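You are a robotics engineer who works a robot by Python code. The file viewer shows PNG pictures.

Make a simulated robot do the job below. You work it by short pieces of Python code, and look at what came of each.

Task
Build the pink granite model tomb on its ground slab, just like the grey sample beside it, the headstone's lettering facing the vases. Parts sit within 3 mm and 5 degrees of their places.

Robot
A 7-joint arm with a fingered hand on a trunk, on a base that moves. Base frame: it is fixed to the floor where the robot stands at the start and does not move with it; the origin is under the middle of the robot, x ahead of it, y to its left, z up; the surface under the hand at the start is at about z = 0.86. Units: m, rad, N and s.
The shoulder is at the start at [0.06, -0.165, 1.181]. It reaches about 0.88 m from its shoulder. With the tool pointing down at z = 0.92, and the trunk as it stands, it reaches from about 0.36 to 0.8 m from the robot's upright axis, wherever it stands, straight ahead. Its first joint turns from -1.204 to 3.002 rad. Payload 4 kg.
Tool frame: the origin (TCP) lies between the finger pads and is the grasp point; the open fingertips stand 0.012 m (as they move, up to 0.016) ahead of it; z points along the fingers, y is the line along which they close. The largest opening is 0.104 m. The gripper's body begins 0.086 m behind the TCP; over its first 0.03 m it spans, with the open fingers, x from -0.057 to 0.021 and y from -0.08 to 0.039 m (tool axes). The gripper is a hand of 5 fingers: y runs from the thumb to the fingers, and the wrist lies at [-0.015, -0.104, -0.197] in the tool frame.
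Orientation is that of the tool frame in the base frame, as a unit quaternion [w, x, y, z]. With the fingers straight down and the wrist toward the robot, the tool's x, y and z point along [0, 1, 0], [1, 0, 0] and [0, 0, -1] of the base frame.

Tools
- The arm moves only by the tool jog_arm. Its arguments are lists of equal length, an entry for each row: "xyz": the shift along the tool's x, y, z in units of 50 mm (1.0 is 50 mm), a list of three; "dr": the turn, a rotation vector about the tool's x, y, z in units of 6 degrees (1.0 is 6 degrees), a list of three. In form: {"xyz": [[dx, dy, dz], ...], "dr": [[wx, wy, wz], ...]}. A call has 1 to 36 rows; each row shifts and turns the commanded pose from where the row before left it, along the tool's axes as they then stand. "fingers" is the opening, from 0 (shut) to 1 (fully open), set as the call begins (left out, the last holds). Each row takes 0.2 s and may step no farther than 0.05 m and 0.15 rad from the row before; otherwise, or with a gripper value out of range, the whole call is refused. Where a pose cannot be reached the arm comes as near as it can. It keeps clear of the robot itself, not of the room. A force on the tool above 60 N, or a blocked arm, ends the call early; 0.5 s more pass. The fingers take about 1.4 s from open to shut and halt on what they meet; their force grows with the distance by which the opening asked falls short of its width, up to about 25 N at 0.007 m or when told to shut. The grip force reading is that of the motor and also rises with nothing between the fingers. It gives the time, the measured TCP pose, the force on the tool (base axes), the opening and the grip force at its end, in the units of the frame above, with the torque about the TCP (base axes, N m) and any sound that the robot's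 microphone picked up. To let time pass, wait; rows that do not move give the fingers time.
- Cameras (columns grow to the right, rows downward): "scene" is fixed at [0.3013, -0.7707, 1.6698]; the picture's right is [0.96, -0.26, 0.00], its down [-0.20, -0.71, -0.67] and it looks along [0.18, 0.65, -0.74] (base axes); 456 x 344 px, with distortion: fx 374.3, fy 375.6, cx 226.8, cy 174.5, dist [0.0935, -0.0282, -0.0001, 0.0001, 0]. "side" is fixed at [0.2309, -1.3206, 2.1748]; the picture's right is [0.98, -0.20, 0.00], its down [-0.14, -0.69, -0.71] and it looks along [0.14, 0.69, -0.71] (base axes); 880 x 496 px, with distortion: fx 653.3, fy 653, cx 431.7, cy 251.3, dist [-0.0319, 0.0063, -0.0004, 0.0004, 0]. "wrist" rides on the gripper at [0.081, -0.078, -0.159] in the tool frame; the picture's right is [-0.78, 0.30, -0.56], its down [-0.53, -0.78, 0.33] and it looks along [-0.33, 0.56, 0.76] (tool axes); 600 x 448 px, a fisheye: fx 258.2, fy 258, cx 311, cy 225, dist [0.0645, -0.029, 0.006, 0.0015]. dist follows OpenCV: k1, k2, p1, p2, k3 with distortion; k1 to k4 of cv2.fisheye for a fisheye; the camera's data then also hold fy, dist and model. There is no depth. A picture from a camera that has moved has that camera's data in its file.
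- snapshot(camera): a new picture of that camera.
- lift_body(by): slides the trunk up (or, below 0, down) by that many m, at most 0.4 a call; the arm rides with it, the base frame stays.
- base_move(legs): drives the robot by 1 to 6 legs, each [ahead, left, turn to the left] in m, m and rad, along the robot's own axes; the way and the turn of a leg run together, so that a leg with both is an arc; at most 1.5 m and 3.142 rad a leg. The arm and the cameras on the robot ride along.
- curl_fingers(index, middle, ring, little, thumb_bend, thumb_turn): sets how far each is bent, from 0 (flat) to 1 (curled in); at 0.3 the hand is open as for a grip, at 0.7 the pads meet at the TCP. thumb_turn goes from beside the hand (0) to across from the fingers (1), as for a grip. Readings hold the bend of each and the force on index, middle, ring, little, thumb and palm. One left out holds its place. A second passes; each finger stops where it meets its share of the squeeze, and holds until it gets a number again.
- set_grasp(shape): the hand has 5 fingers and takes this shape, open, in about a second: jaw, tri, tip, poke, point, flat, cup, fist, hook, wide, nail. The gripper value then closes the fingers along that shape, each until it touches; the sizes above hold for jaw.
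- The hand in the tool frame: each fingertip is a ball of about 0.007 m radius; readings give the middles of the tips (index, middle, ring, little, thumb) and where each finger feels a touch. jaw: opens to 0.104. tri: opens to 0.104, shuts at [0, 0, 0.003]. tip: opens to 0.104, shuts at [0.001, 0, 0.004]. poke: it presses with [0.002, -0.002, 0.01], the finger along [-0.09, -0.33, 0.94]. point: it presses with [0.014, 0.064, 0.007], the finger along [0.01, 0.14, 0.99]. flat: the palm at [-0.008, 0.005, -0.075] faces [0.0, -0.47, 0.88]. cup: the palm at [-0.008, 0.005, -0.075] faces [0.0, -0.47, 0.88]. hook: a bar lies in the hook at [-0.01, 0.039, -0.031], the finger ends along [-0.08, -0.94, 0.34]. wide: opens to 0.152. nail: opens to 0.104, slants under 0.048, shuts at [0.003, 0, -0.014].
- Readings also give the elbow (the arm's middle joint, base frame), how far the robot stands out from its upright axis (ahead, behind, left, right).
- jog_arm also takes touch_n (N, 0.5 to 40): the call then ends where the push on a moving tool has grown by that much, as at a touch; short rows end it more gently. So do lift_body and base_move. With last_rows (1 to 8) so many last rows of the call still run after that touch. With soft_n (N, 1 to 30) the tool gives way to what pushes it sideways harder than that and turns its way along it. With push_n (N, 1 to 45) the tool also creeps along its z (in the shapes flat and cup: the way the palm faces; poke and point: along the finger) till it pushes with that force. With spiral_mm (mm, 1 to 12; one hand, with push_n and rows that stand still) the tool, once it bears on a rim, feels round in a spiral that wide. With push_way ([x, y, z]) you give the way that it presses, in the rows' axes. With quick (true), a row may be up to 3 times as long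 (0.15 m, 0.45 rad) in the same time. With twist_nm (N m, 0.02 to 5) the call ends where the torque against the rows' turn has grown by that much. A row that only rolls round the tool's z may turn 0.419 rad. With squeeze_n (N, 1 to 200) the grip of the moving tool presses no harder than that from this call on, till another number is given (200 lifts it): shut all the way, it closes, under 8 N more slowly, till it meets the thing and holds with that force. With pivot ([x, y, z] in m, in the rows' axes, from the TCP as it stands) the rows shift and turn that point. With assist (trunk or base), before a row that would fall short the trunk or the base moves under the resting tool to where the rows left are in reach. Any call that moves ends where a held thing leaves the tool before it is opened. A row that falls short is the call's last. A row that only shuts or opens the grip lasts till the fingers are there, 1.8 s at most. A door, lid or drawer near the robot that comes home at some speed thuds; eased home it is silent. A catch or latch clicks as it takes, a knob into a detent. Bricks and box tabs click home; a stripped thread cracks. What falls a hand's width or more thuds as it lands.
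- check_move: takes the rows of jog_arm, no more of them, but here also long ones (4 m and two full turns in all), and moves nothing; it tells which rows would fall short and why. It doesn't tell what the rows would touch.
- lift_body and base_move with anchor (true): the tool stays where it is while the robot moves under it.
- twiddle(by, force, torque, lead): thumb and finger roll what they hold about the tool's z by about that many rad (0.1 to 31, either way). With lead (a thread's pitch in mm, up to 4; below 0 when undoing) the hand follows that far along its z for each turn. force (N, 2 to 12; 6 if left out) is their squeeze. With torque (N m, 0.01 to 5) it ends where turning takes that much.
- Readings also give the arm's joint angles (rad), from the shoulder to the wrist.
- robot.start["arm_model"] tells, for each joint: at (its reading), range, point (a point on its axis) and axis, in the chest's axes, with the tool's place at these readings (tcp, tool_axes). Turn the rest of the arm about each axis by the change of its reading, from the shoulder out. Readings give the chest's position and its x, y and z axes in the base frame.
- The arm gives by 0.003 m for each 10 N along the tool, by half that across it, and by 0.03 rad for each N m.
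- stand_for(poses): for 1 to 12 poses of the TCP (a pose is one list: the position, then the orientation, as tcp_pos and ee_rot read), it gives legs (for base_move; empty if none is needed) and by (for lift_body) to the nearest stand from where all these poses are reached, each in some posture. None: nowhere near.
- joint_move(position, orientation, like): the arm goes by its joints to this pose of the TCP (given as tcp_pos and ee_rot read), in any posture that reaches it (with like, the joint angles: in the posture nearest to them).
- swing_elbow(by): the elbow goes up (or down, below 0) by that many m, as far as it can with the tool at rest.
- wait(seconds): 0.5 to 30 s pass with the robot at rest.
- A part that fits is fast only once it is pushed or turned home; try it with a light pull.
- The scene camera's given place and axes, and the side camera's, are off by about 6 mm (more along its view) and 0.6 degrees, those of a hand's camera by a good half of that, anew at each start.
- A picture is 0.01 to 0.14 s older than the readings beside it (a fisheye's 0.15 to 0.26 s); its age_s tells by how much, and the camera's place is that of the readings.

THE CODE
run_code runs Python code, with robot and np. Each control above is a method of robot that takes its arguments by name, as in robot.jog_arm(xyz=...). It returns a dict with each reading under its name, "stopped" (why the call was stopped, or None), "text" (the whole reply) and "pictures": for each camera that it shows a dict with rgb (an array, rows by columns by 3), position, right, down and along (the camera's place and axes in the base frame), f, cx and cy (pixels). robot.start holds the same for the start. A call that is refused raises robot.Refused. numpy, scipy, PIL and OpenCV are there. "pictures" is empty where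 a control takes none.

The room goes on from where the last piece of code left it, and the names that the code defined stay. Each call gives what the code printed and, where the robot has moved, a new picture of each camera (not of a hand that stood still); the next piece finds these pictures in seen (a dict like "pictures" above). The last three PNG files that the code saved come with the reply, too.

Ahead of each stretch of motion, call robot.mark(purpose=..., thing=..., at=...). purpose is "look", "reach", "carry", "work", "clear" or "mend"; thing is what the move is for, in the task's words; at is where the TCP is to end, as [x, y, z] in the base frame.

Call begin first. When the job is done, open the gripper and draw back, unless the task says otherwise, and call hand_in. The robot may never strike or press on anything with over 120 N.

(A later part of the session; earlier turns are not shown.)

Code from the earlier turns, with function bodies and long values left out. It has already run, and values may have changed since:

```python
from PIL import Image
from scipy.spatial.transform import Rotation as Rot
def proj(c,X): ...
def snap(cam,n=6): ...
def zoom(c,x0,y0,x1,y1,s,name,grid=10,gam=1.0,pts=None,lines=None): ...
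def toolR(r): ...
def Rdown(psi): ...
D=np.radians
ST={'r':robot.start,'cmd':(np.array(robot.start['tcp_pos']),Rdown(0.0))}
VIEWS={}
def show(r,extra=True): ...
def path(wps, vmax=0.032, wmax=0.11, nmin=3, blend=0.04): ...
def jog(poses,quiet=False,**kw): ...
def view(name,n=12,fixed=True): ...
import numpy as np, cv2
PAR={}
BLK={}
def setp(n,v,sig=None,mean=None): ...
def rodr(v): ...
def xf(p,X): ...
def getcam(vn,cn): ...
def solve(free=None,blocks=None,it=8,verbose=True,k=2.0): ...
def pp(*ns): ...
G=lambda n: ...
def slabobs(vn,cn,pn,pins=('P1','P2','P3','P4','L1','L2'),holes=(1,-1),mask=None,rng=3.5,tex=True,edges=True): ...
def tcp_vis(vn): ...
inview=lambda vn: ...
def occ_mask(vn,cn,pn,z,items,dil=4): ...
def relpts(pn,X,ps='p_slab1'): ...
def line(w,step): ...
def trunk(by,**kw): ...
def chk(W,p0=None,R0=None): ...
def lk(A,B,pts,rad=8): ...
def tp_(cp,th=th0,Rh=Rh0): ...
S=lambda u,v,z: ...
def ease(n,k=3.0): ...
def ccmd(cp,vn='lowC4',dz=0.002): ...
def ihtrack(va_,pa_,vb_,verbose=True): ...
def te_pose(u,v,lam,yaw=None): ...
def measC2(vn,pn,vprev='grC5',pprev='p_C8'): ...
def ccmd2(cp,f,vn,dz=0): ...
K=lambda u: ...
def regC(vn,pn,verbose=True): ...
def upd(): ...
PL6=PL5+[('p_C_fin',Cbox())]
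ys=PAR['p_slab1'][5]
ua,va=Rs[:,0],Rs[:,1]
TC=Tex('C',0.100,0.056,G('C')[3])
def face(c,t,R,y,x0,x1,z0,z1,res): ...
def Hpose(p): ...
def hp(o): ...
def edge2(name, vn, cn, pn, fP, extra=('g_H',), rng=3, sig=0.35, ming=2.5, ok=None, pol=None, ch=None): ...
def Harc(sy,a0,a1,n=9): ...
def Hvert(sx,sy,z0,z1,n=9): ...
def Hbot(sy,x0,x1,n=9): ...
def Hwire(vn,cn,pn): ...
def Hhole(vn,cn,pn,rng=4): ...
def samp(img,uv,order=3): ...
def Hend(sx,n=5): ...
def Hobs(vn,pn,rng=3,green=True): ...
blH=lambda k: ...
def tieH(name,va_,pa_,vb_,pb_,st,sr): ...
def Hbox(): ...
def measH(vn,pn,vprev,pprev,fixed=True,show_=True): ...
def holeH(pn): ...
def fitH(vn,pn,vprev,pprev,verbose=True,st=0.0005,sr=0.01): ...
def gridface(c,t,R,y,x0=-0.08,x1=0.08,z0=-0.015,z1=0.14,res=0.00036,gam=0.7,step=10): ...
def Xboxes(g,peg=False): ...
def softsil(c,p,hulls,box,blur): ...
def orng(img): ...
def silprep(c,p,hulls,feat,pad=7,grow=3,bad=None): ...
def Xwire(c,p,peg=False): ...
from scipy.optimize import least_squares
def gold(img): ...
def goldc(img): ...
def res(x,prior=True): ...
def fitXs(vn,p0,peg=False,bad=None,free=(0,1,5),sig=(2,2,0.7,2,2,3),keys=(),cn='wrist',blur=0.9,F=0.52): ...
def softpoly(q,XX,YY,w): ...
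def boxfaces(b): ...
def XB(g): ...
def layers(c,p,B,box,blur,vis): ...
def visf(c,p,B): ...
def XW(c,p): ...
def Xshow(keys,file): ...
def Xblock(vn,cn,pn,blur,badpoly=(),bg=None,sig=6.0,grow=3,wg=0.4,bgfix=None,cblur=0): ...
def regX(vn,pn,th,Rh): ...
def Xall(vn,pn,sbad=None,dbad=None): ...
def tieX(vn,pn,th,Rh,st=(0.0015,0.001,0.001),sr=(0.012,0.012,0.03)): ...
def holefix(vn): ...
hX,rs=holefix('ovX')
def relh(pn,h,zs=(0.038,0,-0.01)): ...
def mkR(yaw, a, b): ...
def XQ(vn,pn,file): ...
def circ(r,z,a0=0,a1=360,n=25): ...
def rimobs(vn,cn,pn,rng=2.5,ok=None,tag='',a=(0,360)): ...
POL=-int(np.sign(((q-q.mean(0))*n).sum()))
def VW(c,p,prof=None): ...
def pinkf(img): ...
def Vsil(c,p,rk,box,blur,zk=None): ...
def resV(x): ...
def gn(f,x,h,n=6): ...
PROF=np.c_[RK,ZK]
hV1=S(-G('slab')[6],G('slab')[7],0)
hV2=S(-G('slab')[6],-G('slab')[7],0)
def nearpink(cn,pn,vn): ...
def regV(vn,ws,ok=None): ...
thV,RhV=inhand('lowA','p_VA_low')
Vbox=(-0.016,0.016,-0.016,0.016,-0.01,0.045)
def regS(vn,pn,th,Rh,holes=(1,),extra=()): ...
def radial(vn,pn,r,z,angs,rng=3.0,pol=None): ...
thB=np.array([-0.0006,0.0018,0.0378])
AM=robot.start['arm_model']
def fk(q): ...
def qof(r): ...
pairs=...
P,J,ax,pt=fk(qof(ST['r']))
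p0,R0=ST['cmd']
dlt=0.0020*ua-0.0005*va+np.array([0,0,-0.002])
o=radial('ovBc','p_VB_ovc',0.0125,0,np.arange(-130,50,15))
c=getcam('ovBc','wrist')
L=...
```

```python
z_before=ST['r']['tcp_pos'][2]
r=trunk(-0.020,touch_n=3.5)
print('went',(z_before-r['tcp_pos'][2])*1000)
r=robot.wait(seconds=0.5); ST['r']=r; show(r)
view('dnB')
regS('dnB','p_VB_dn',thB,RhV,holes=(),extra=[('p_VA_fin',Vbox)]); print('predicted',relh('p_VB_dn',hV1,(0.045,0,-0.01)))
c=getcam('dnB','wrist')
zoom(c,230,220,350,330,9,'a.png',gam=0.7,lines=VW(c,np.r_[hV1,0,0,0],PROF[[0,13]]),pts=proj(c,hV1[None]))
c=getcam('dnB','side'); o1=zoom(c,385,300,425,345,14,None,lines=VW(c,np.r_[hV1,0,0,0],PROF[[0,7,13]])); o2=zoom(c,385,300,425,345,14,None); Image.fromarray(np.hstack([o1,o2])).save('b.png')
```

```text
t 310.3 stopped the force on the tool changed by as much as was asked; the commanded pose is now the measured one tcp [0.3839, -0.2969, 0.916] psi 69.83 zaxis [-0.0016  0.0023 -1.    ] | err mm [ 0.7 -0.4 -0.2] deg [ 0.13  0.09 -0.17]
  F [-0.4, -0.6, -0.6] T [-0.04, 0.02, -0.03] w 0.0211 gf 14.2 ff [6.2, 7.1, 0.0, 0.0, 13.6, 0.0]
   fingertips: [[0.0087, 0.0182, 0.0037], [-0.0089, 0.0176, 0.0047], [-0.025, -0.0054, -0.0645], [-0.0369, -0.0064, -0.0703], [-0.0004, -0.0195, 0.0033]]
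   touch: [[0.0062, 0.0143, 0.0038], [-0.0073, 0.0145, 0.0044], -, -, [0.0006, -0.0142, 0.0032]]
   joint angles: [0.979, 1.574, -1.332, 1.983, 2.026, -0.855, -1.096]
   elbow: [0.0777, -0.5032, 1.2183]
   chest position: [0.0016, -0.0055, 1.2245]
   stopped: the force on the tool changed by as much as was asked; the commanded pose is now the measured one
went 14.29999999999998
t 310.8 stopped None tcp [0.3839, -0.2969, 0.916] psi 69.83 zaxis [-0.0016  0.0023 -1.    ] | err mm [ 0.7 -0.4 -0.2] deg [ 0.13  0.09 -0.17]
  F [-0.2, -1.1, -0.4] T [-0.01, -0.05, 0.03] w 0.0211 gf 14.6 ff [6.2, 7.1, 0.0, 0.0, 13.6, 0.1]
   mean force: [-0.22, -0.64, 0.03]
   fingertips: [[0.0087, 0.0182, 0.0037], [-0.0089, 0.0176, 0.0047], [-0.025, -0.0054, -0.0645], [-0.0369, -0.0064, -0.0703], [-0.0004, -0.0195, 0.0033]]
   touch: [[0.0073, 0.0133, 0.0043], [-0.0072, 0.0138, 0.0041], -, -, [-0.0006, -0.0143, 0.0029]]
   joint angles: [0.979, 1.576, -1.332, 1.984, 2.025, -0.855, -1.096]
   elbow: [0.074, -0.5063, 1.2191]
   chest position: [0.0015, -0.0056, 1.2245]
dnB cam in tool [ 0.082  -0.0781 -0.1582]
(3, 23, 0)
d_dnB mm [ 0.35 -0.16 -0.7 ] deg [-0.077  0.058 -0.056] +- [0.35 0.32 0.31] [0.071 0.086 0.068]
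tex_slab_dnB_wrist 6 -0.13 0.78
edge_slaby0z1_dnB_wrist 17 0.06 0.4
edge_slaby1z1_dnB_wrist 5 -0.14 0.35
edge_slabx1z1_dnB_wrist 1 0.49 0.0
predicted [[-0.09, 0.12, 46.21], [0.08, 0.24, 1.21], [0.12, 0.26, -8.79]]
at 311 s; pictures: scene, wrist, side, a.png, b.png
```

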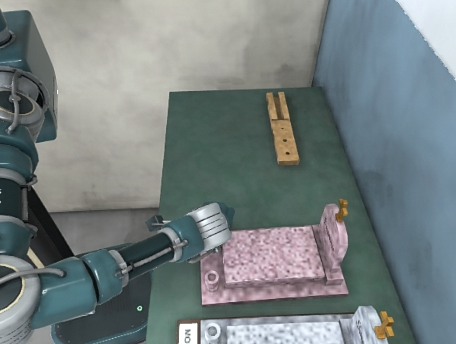

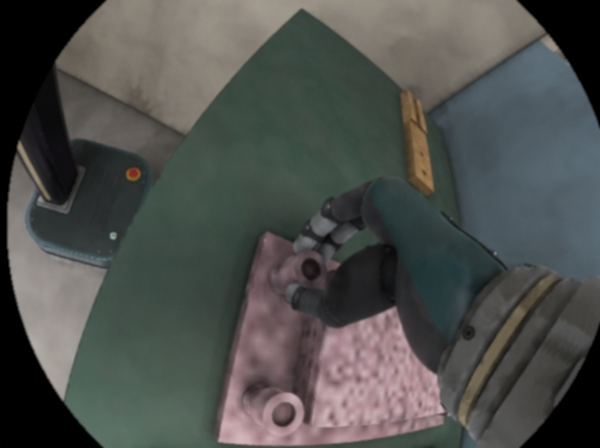

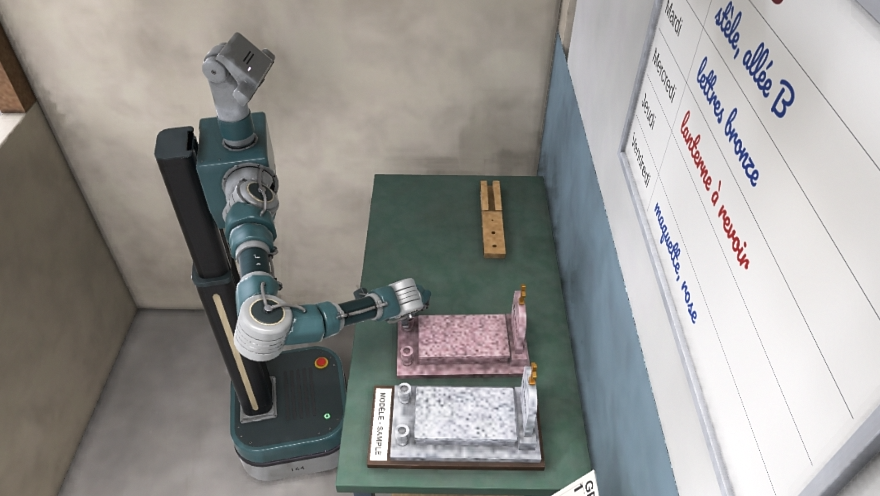

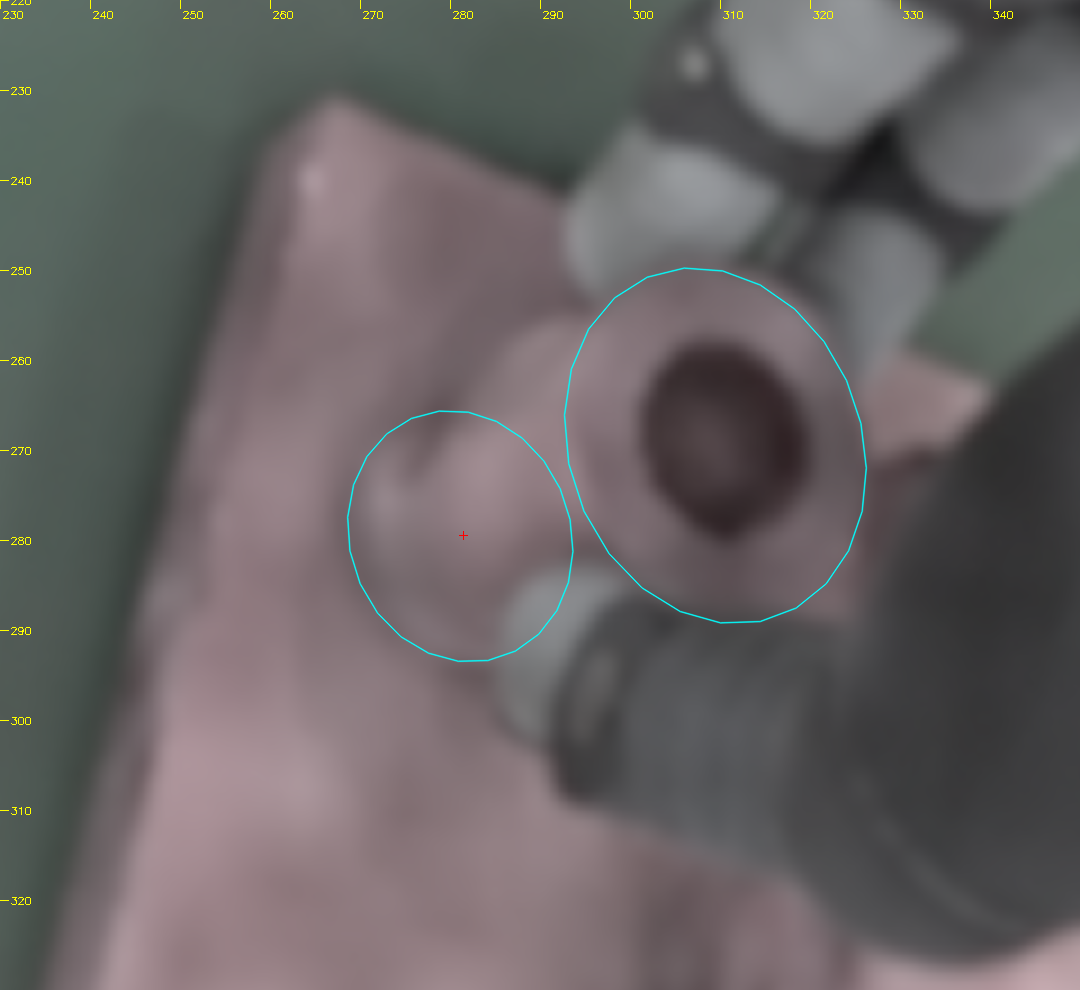

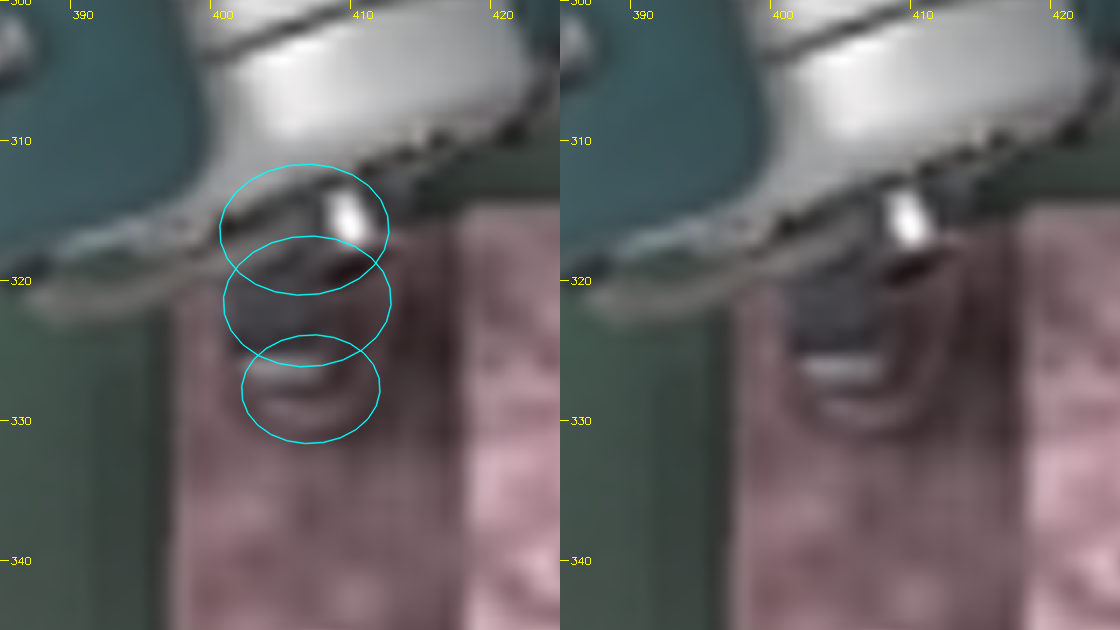

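```python
robot.mark(purpose='work',thing='vase',at=(np.array(ST['r']['tcp_pos'])-[0,0,0.001]).round(4).tolist())
z_before=ST['r']['tcp_pos'][2]
r=trunk(-0.0045,touch_n=5)
print('went',(z_before-r['tcp_pos'][2])*1000)
r=robot.wait(seconds=0.5); ST['r']=r; show(r)
view('dnB2')
regS('dnB2','p_VB_dn2',thB,RhV,holes=(),extra=[('p_VA_fin',Vbox)]); print('predicted',relh('p_VB_dn2',hV1,(0.045,0,-0.01)))
c=getcam('dnB2','wrist')
zoom(c,230,220,350,330,9,'a.png',gam=0.7,lines=VW(c,np.r_[hV1,0,0,0],PROF[[0,13]]),pts=proj(c,hV1[None]))
print(robot.start['tcp_pos'],robot.start['ee_rot'])
```

```text
t 311.8 stopped the force on the tool changed by as much as was asked; the commanded pose is now the measured one tcp [0.384, -0.2968, 0.9158] psi 69.83 zaxis [-0.0016  0.0023 -1.    ] | err mm [ 0.8 -0.3 -0.2] deg [ 0.13  0.09 -0.17]
  F [-0.6, -1.2, 2.0] T [-0.06, -0.04, 0.01] w 0.0212 gf 14.2 ff [6.3, 7.4, 0.0, 0.0, 14.4, 0.0]
   fingertips: [[0.0087, 0.0182, 0.0037], [-0.0089, 0.0176, 0.0047], [-0.025, -0.0054, -0.0645], [-0.0369, -0.0064, -0.0703], [-0.0004, -0.0195, 0.0033]]
   touch: [[0.0071, 0.014, 0.0041], [-0.0077, 0.0131, 0.0033], -, -, [0.0002, -0.014, 0.0032]]
   joint angles: [0.979, 1.573, -1.333, 1.981, 2.025, -0.853, -1.098]
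   elbow: [0.0793, -0.5058, 1.2199]
   chest position: [0.0011, -0.0043, 1.226]
   stopped: the force on the tool changed by as much as was asked; the commanded pose is now the measured one
went 0.200000000000089
t 312.3 stopped None tcp [0.3839, -0.2968, 0.9159] psi 69.83 zaxis [-0.0016  0.0023 -1.    ] | err mm [ 0.7 -0.3 -0.1] deg [ 0.13  0.09 -0.17]
  F [-1.6, -0.6, 1.0] T [-0.02, 0.02, -0.01] w 0.0212 gf 13.6 ff [6.0, 7.8, 0.0, 0.0, 14.6, 0.1]
   mean force: [-0.74, -0.42, 1.31]
   fingertips: [[0.0087, 0.0182, 0.0037], [-0.0089, 0.0176, 0.0047], [-0.025, -0.0054, -0.0645], [-0.0369, -0.0064, -0.0703], [-0.0004, -0.0195, 0.0033]]
   touch: [[0.007, 0.0136, 0.0036], [-0.0081, 0.0135, 0.004], -, -, [-0.0007, -0.014, 0.0035]]
   joint angles: [0.979, 1.574, -1.333, 1.983, 2.025, -0.853, -1.096]
   elbow: [0.0793, -0.5058, 1.2199]
   chest position: [0.0009, -0.0044, 1.2258]
dnB2 cam in tool [ 0.0821 -0.078  -0.1581]
(3, 23, 0)
d_dnB2 mm [ 0.47 -0.02 -0.62] deg [-0.076  0.057 -0.048] +- [0.35 0.32 0.32] [0.072 0.086 0.068]
tex_slab_dnB2_wrist 6 -0.24 0.99
edge_slaby0z1_dnB2_wrist 17 0.05 0.44
edge_slaby1z1_dnB2_wrist 5 -0.12 0.31
edge_slabx1z1_dnB2_wrist 1 0.45 0.0
predicted [[-0.02, 0.2, 45.96], [0.15, 0.32, 0.96], [0.19, 0.35, -9.04]]
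[0.2873, -0.4837, 1.1107] [0.0, 0.707, 0.707, 0.0]
at 312 s; pictures: scene, wrist, side, a.png
```

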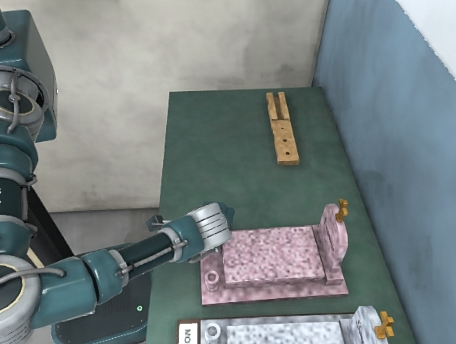

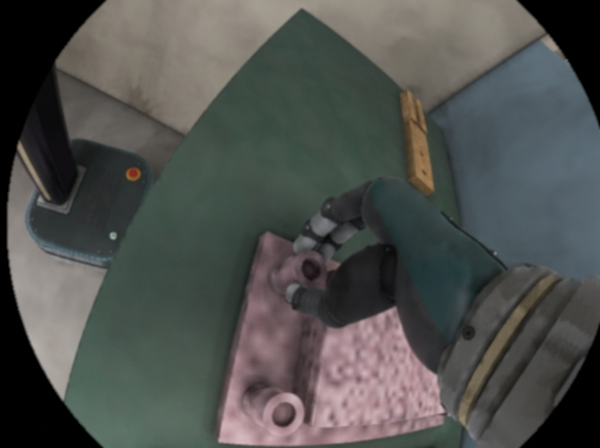

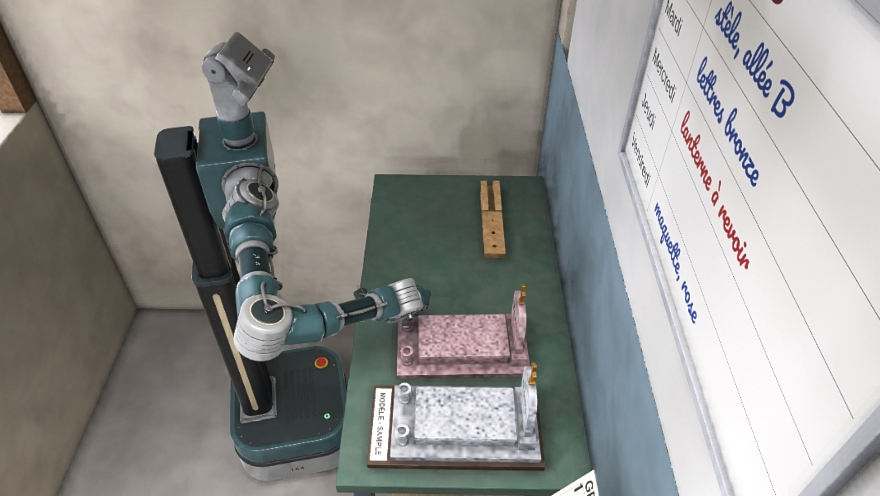

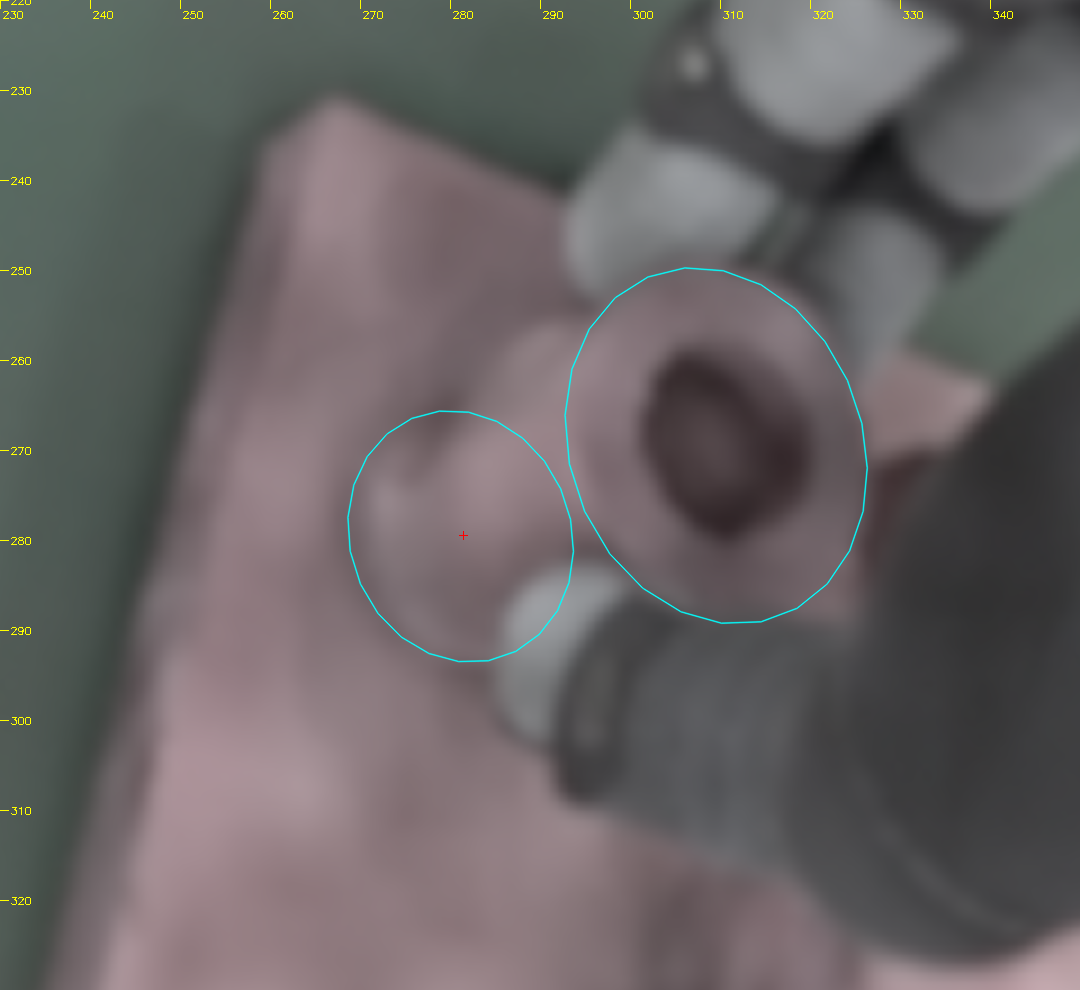

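```python
ST['cmd']=(np.array(ST['r']['tcp_pos']),toolR(ST['r']))
p0,R0=ST['cmd']
pe=np.array([0.41,-0.17,1.05])
W=[(p0+[0,0,0.065],R0),(pe,Rdown(D(52)))]
P=path(W,vmax=0.03,blend=0.03); t=chk(P); print(t)
if t.startswith('every'):
    robot.mark(purpose='clear',thing='vase',at=pe.tolist())
    r=jog([ST['cmd']]*3+P+[P[-1]]*4,fingers=0.6)
    view('end'); VIEWS['end']['scene']=snap('scene',16); VIEWS['end']['side']=snap('side',16)
    c=getcam('end','scene'); zoom(c,170,185,410,344,6,'a.png',grid=20)
    c=getcam('end','side'); zoom(c,360,275,560,475,6,'b.png',grid=20)
```

```text
every row is in reach
t 317.1 stopped None tcp [0.4093, -0.1698, 1.0493] psi 52.08 zaxis [ 0.0038 -0.0013 -1.    ] | err mm [-0.7  0.2 -0.7] deg [-0.07 -0.22  0.08]
  F [-0.7, -0.5, 0.7] T [0.02, 0.03, 0.02] w 0.0624 gf 0.0 ff [0.1, 0.1, 0.0, 0.0, 0.0, 0.0]
   mean force: [0.31, 0.24, -0.02]
   fingertips: [[0.0092, 0.0378, 0.0035], [-0.0099, 0.0381, 0.0034], [-0.0255, -0.0071, -0.0553], [-0.0359, -0.0081, -0.0619], [0.0004, -0.0397, 0.0023]]
   joint angles: [1.189, 1.363, -1.07, 2.292, 1.588, -1.072, 0.0]
   elbow: [0.1455, -0.4958, 1.199]
   joints allow a turn about the tool's z of: [2.443, -3.316]
   chest position: [0.0027, -0.005, 1.2245]
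end cam in tool [ 0.0826 -0.0772 -0.1594]
at 317 s; pictures: scene, wrist, side, a.png, b.png
```

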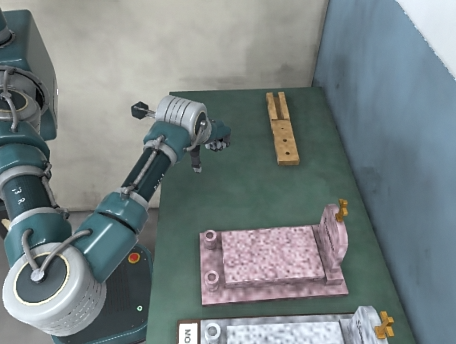

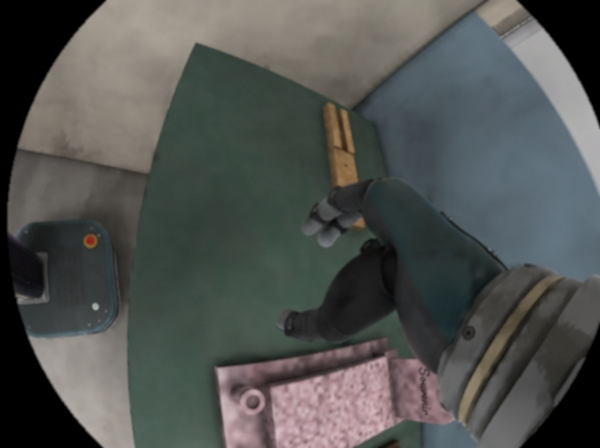

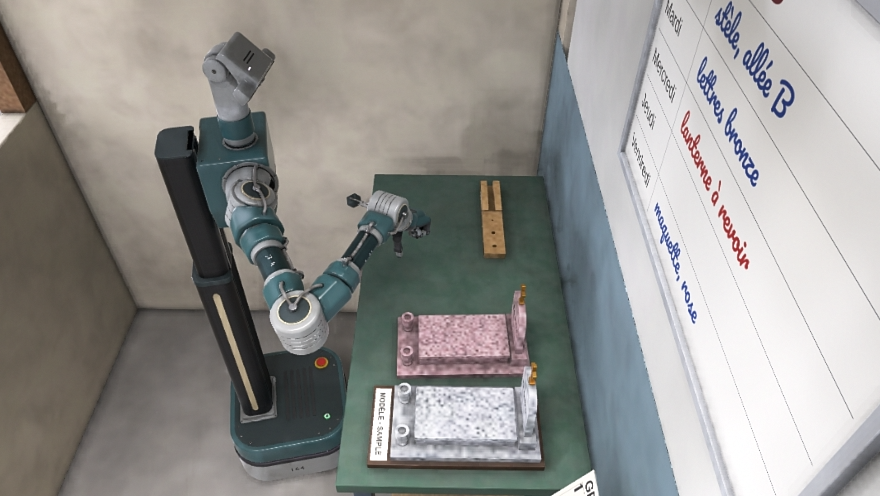

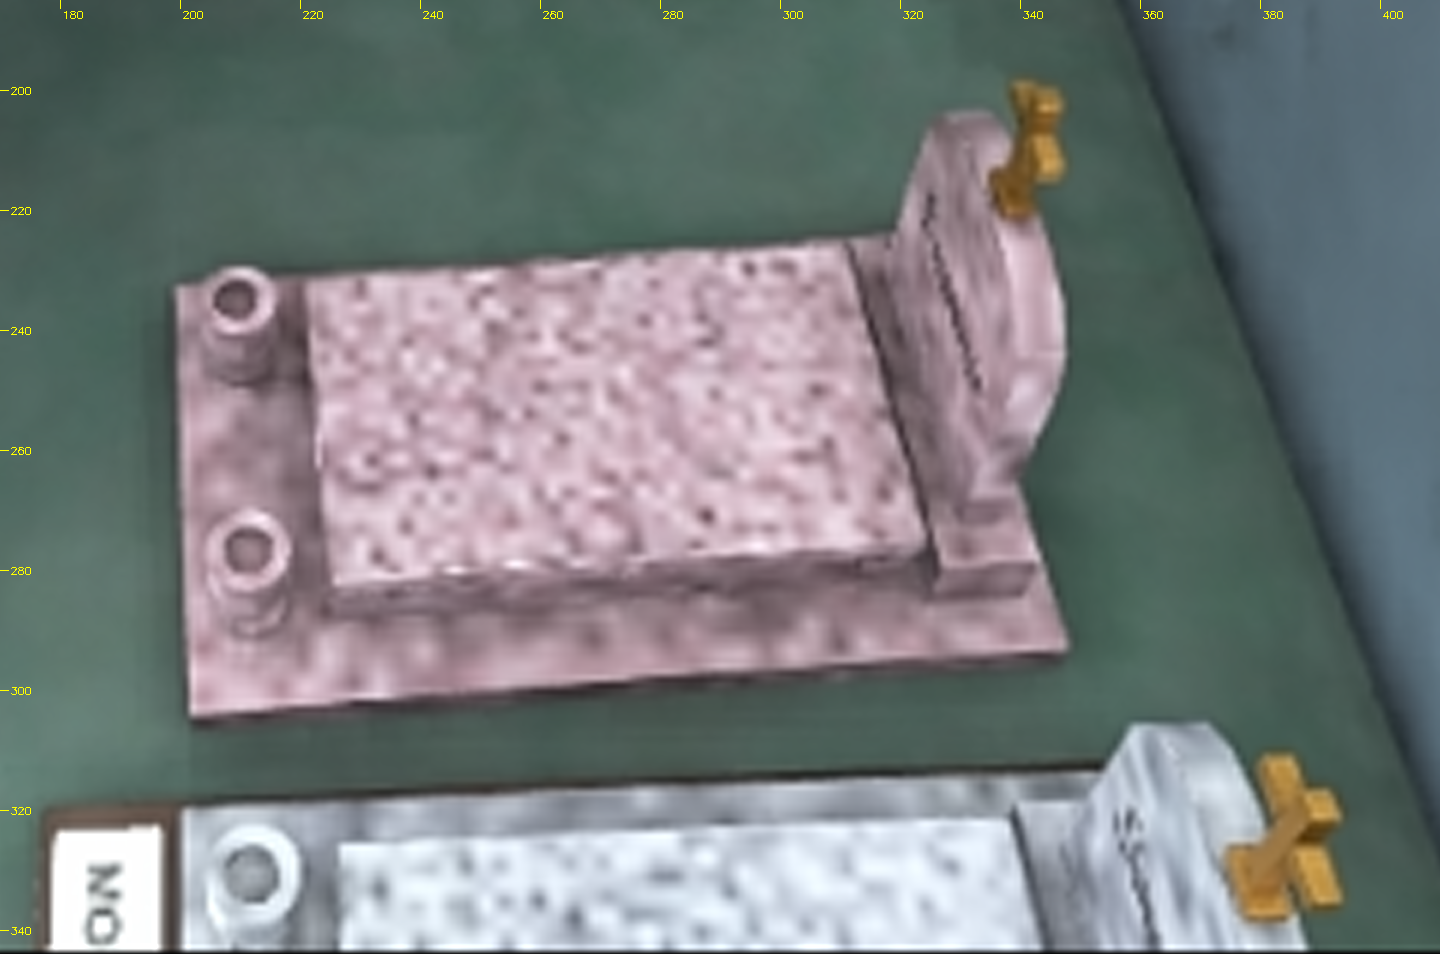

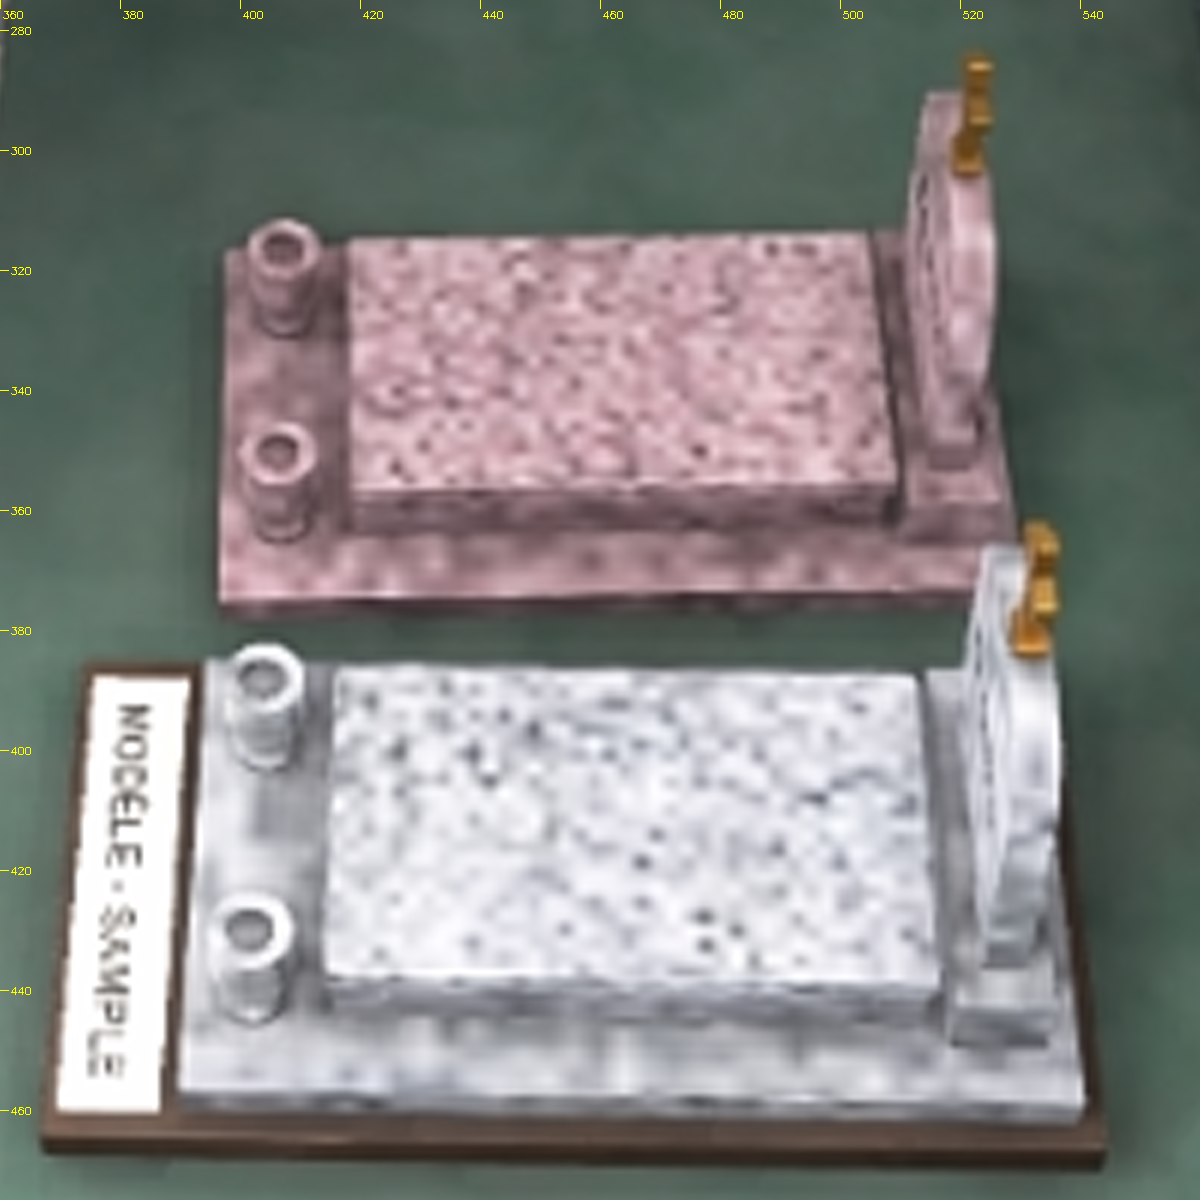

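```python
vn='end'
for k in [k for k in BLK if inview(vn)(k)]: BLK.pop(k)
setp('p_VB_fin',np.r_[hV1,0,0,0],[.003,.003,.003,1e-4,1e-4,1e-4]); setp('p_VA_fin',np.r_[hV2,0,0,0],[.003,.003,.003,1e-4,1e-4,1e-4])
HB=[('p_H_fin',Hbox()),('p_VA_fin',Vbox),('p_VB_fin',Vbox)]
getcam(vn,'wrist')
for itr in range(3):
    o=slabobs(vn,'wrist','p_slab1',pins=(),mask=occ_mask(vn,'wrist','p_slab1',0,HB+PL6,5),holes=())
    o2=TC.match(vn,'wrist','p_C_fin',search=0.004,mask=occ_mask(vn,'wrist','p_C_fin',G('C')[3],HB,4))
    solve(free=['d_'+vn],blocks=inview(vn),verbose=False)
print(o,o2); pp('d_'+vn)
for pn,h,vs in(('p_VA_fin',hV2,[('end','scene'),('end','side'),('ovB','wrist')]),('p_VB_fin',hV1,[('end','scene'),('end','side'),('end','wrist')])):
    ob=[]
    for v_,cn in vs:
        for it in range(2):
            edge2('Vf'+pn[2:],v_,cn,pn,lambda:circ(0.0084,0.045),extra=(),rng=1.5 if cn!='wrist' else 2.5,pol=-POL,sig=0.3)
    solve(free=[pn],blocks=lambda k:k.startswith('edge_Vf'+pn[2:]),verbose=False); print(pn,'off its place (u,v,z mm)',relh(pn,h,(0,)))
# has anything shifted since the headstone was let go? compare the fixed pictures
for cn,pts in(('scene',[(240,250),(290,260),(300,235),(260,275),(328,235),(335,280),(215,262),(250,292)]),('side',[(440,325),(480,345),(495,320),(430,350),(515,320),(410,370),(470,370)])):
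    print(cn,lk(VIEWS['hovX'][cn]['rgb'],VIEWS['end'][cn]['rgb'],np.array(pts,float),5)[:,:2].round(2).tolist())
# sample pose from its vases, cross and cover corners
print([k for k in PAR if 'sam' in k.lower() or 'grey' in k.lower()])
cs,cd=getcam(vn,'scene'),getcam(vn,'side')
C=G('C'); zt=xf(PAR['p_C_fin'],np.array([[0,0,C[3]]]))[0][2]-PAR['p_slab1'][2]
obs=[(cd,(-0.135,0.052,0.045),(403.6,388.0)),(cd,(-0.135,-0.052,0.045),(401.4,430.0)),(cs,(-0.135,0.052,0.045),(212.2,330.6)),(cd,(-0.160,-0.0904,0),(389.9,456.6)),(cd,(0.160,-0.0904,0),(540.8,459.3)),(cd,(-0.160,0.0904,0),(394.0,385.0)),(cs,(-0.160,0.0904,0),(200.2,319.8))]
f=lambda x:np.concatenate([proj(c,xf(np.r_[x[:3],0,0,x[3]],np.array([X])))[0]-q for c,X,q in obs])
s=least_squares(f,[0.46,-0.58,0.885,ys],x_scale=[1e-3,1e-3,1e-3,1e-2]); pS=np.r_[s.x[:3],0,0,s.x[3]]; print(pS,np.degrees(pS[5]),s.fun.round(1))
def outl(c,ps):
    L=[]; T=lambda X:xf(ps,X)
    def rect(pn,x0,x1,y0,y1,z): return relpts(pn,np.array([[x0,y0,z],[x1,y0,z],[x1,y1,z],[x0,y1,z],[x0,y0,z]]))
    L.append(T(rect('p_slab1',-0.16,0.16,-0.0904,0.0904,0)))
    for pn,b in PL6:
        if pn.startswith(('p_C','p_Q')): L.append(T(rect(pn,b[0],b[1],b[2],b[3],b[5])))
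    hw,ht,H,zs=PAR['g_H']
    for s_ in(1,-1): L.append(T(relpts('p_H_fin',np.vstack([Hvert(1,s_,0,zs),Harc(s_,0,180,25),Hvert(-1,s_,zs,0)]))))
    for pn in('p_VA_fin','p_VB_fin'): L.append(T(relpts(pn,circ(0.015,0.045))))
    return [proj(c,l) for l in L]
zoom(cd,380,275,560,470,7,'a.png',lines=outl(cd,PAR['p_slab1'])+outl(cd,pS))
# crosses: same fit for both, foot fixed on the hole's axis
def crossfit(name,p0,polys):
    setp(name,p0,[.001,.001,.001,.003,.003,.2])
    for it in range(3):
        for cn in('scene','side'): Xblock(vn,cn,name,0.75,grow=2,badpoly=polys(cn,name))
        solve(free=[name],blocks=lambda k:k.startswith('edge_X_end'),verbose=False)
    return PAR[name]
p1=crossfit('p_X_fin',np.r_[hX,0,0,ys+np.pi/2],lambda cn,n:[]); print('pink cross',relh('p_X_fin',hX,(0,)),'yaw',np.degrees(p1[5]-ys)-90); Xshow([(vn,'scene'),(vn,'side')],'b.png')
hS=xf(pS,np.array([[0.131,0,0.155]]))[0]; setp('p_X_s',np.r_[hS,0,0,pS[5]+np.pi/2],[.003,.003,.003,.003,.003,.2])
for it in range(4):
    for cn in('scene','side'): Xblock(vn,cn,'p_X_s',0.75,grow=2)
    solve(free=['p_X_s'],blocks=lambda k:k.startswith('edge_X_end'),verbose=False)
print('sample cross',relh('p_X_s',hS,(0,)),'yaw',np.degrees(PAR['p_X_s'][5]-pS[5])-90); Xshow([(vn,'scene'),(vn,'side')],'c.png')
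```

```text
(3, 10, 0) 37
d_end mm [ 0.14  0.32 -0.49] deg [0.012 0.229 0.016] +- [0.34 0.31 0.3 ] [0.051 0.045 0.041]
p_VA_fin off its place (u,v,z mm) [[-0.17, 0.77, -0.77]]
p_VB_fin off its place (u,v,z mm) [[1.06, 0.83, -1.11]]
scene [[-0.01, -0.01], [0.0, 0.0], [0.01, -0.0], [-0.01, -0.03], [0.01, -0.0], [-0.04, 0.02], [0.0, -0.1], [0.01, -0.04]]
side [[0.04, -0.03], [0.0, 0.0], [-0.01, 0.01], [0.01, 0.01], [-0.06, 0.09], [-0.09, 0.5], [0.05, -0.04]]
[]
[ 0.45972135 -0.59144926  0.89410916  0.          0.         -0.22055553] -12.63690106075099 [ 0.2  0.1  0.1 -0.  -0.2  0.1 -0.3  0.3 -0.1 -0.2  0.3 -0.2 -0.  -0.1]
pink cross [[1.0, 1.41, -2.22]] yaw -0.1931193398830544
('end', 'scene') rms 9.22
('end', 'side') rms 9.79
sample cross [[-0.12, 0.28, -2.03]] yaw 5.552642815326124
('end', 'scene') rms 15.58
('end', 'side') rms 13.62
at 317 s; pictures: a.png, b.png, c.png
```

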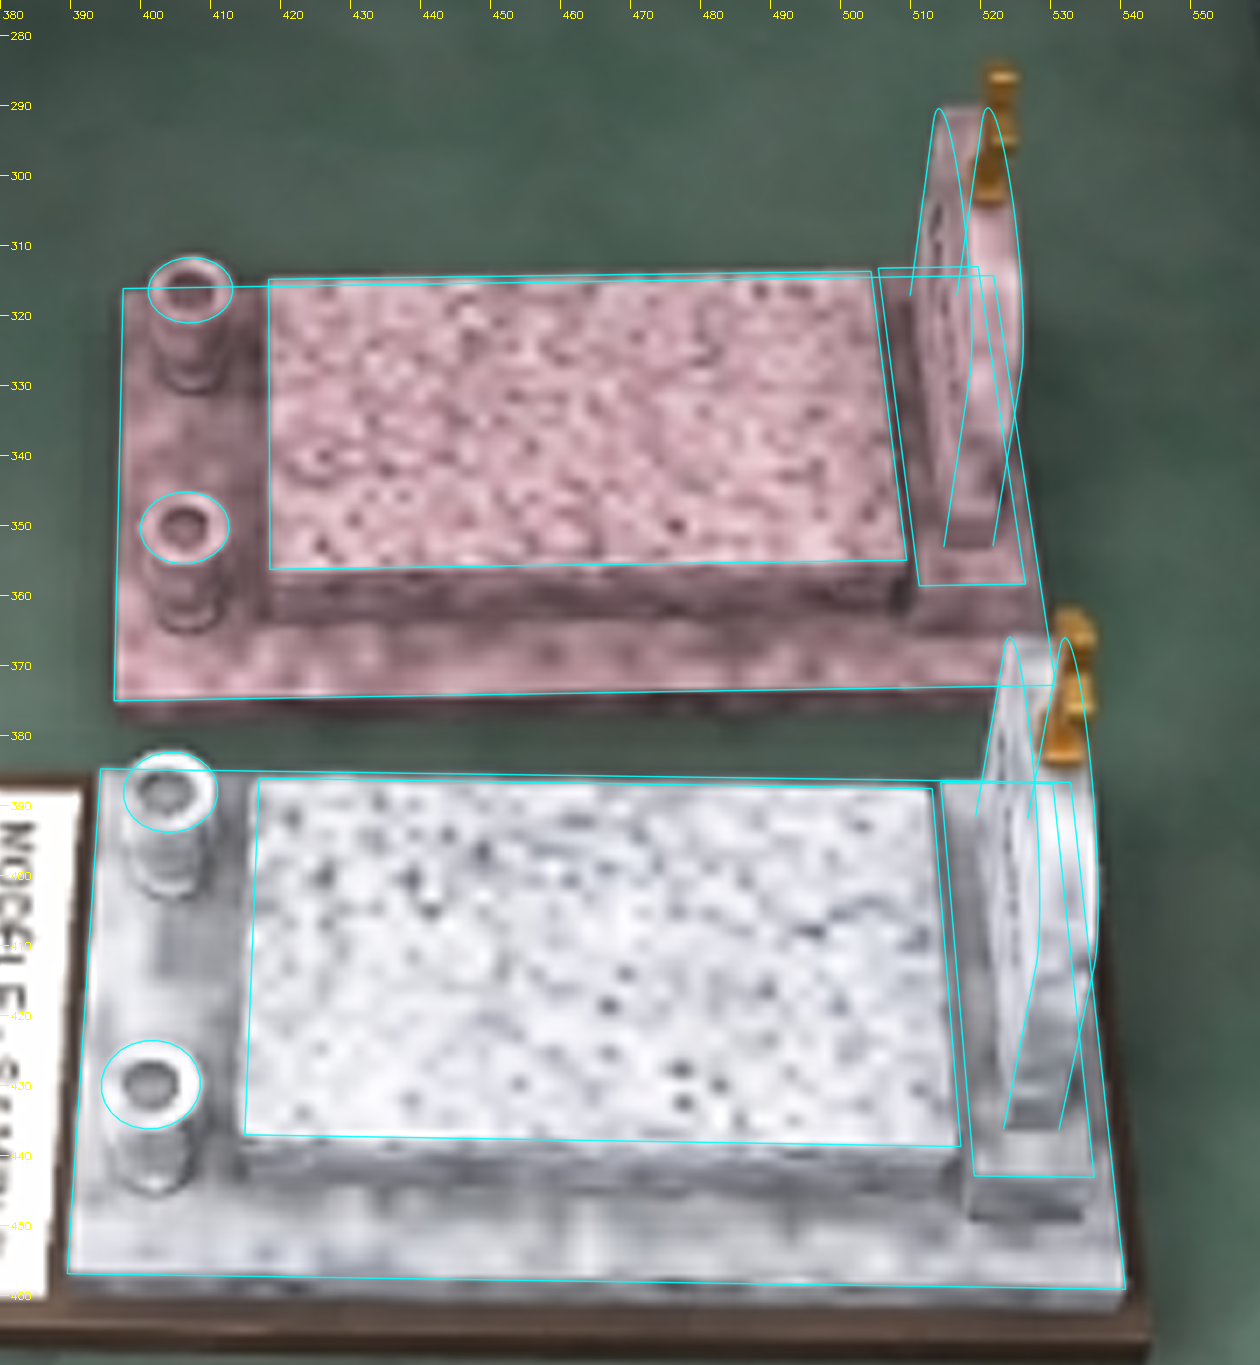

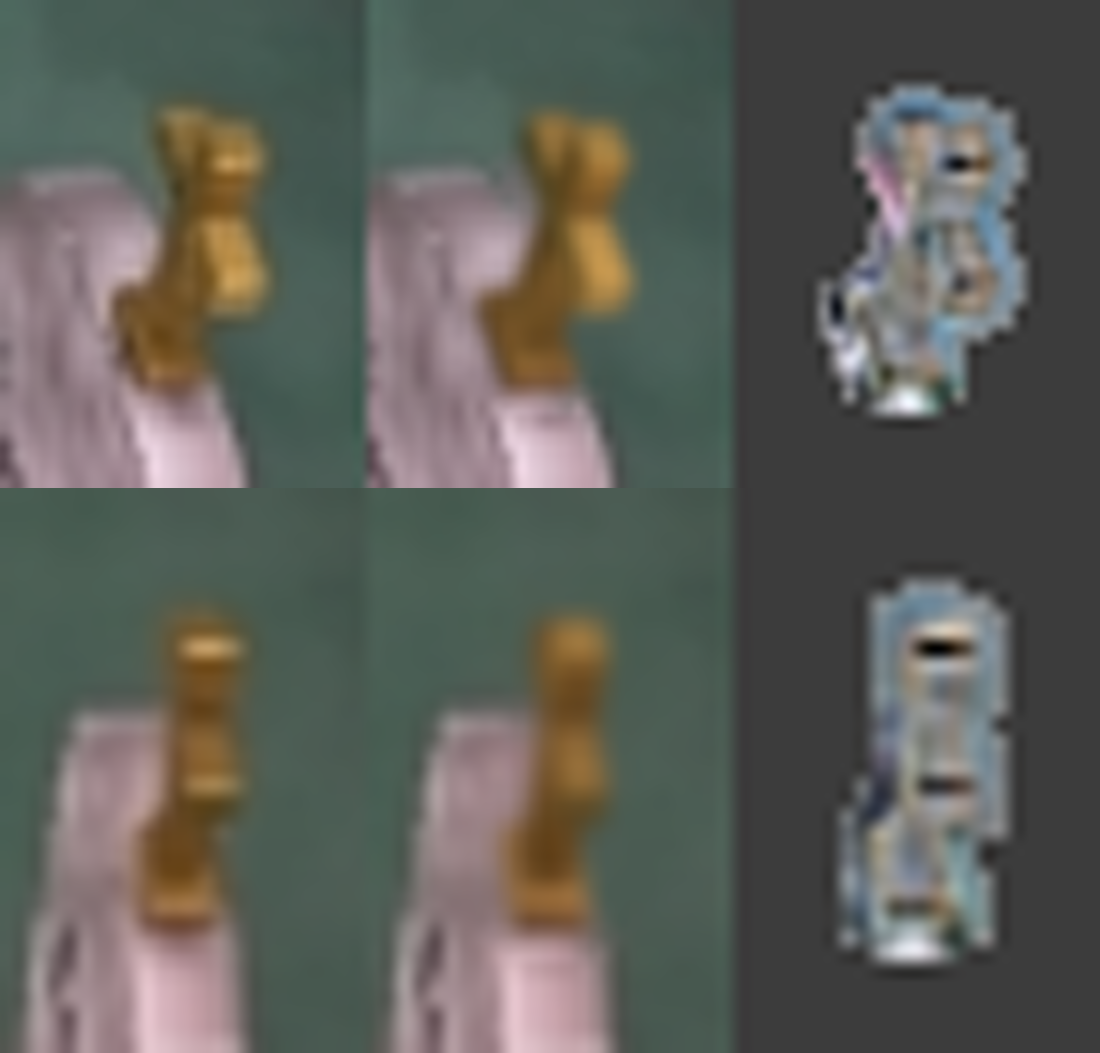

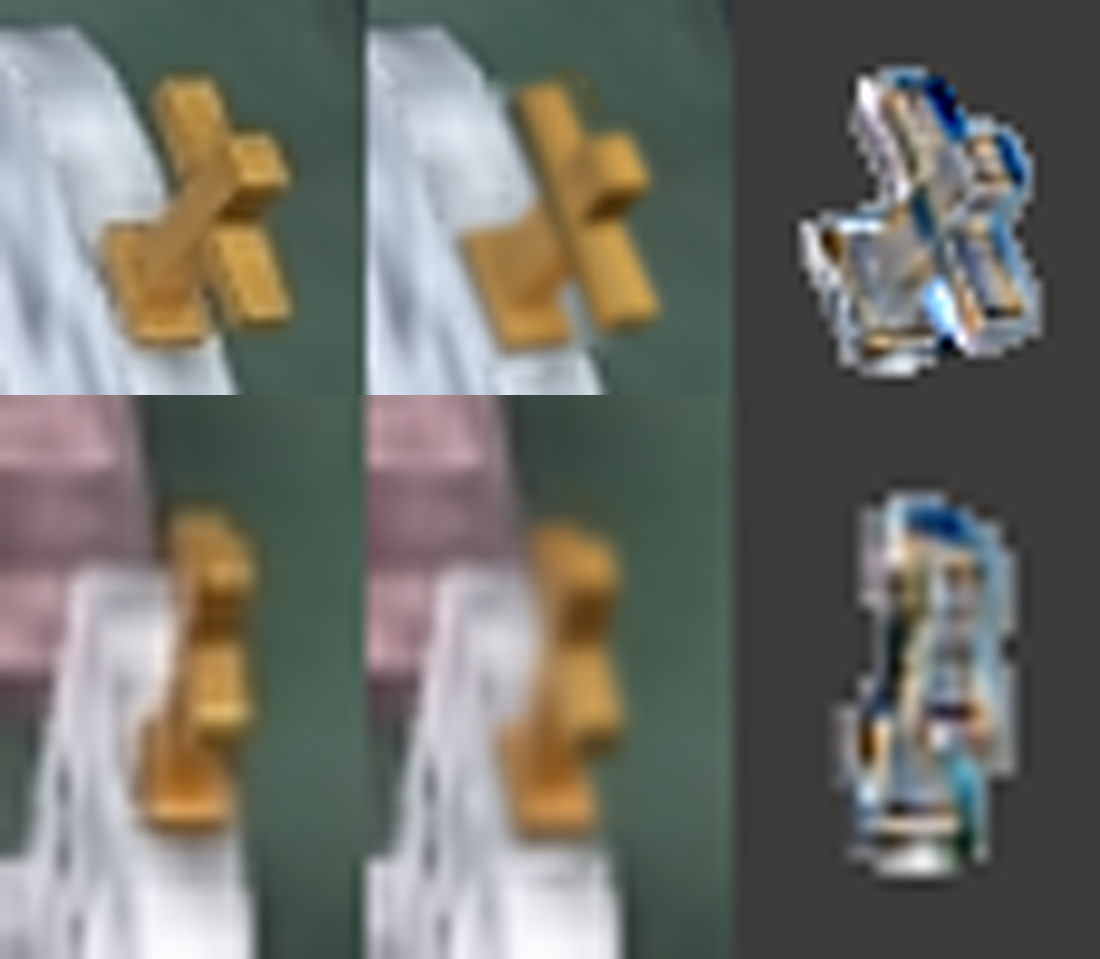

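```python
tiles=[]
for nm,h,yw,box in(('sample',hS,pS[5],(368,305,402,345)),('pink',hX,ys,(324,190,358,230))):
    row=[]
    for dy in(None,-5,0,5):
        p=np.r_[h+[0,0,0.0],0,0,yw+np.pi/2+D(dy or 0)]; g=PAR['g_X']; z=g[3]+g[4]
        L=None if dy is None else [proj(cs,xf(p,np.array([[-g[2],-g[1],z],[g[2],-g[1],z],[g[2],g[1],z],[-g[2],g[1],z],[-g[2],-g[1],z]])))]
        o=zoom(cs,*box,12,None,lines=L).copy(); cv2.putText(o,'%s %s'%(nm,dy),(150,470),0,0.6,(255,255,255),1); row.append(o)
    tiles.append(np.hstack(row))
Image.fromarray(np.vstack(tiles)).save('a.png')
# fit again from a start that matches the top of the cross, with the headstone's pixels left out
def onlygreen(cn,pn):
    c=getcam(vn,cn); p=PAR[pn].copy(); p[2]-=0.124; hw,ht,H,zs=PAR['g_H']
    p[5]=(pS[5] if pn=='p_X_s' else ys)+np.pi/2
    q=proj(c,xf(p,np.vstack([np.vstack([Hvert(1,s_,0,zs),Harc(s_,0,180,25),Hvert(-1,s_,zs,0)]) for s_ in(1,-1)])+0)); hl=cv2.convexHull(q.astype(np.float32))[:,0]; return [hl+[1,0],hl]
for pn,h,yw in(('p_X_s',hS,pS[5]),('p_X_fin',hX,ys)):
    for d0 in(-4,4):
        setp(pn,np.r_[h+[0.0005,0.0005,0],0,0,yw+np.pi/2+D(d0)],[.002,.002,.002,.003,.003,.2])
        for it in range(4):
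            for cn in('scene','side'): Xblock(vn,cn,pn,0.65,grow=3,badpoly=onlygreen(cn,pn))
            solve(free=[pn],blocks=lambda k:k.startswith('edge_X_end'),verbose=False)
        print(pn,d0,relh(pn,h,(0,)),'yaw',round(np.degrees(PAR[pn][5]-yw)-90,2))
c=getcam('dnA','wrist'); zoom(c,490,220,600,310,9,'b.png',gam=0.8,lines=XW(c,np.r_[hX,0,0,ys+np.pi/2]))
```

```text
p_X_s -4 [[0.89, 0.22, -0.34]] yaw 0.71
p_X_s 4 [[0.95, 0.21, -0.47]] yaw 0.6
p_X_fin -4 [[1.07, 1.32, -0.55]] yaw 1.57
p_X_fin 4 [[1.06, 1.31, -0.54]] yaw 1.56
at 317 s; pictures: a.png, b.png
```

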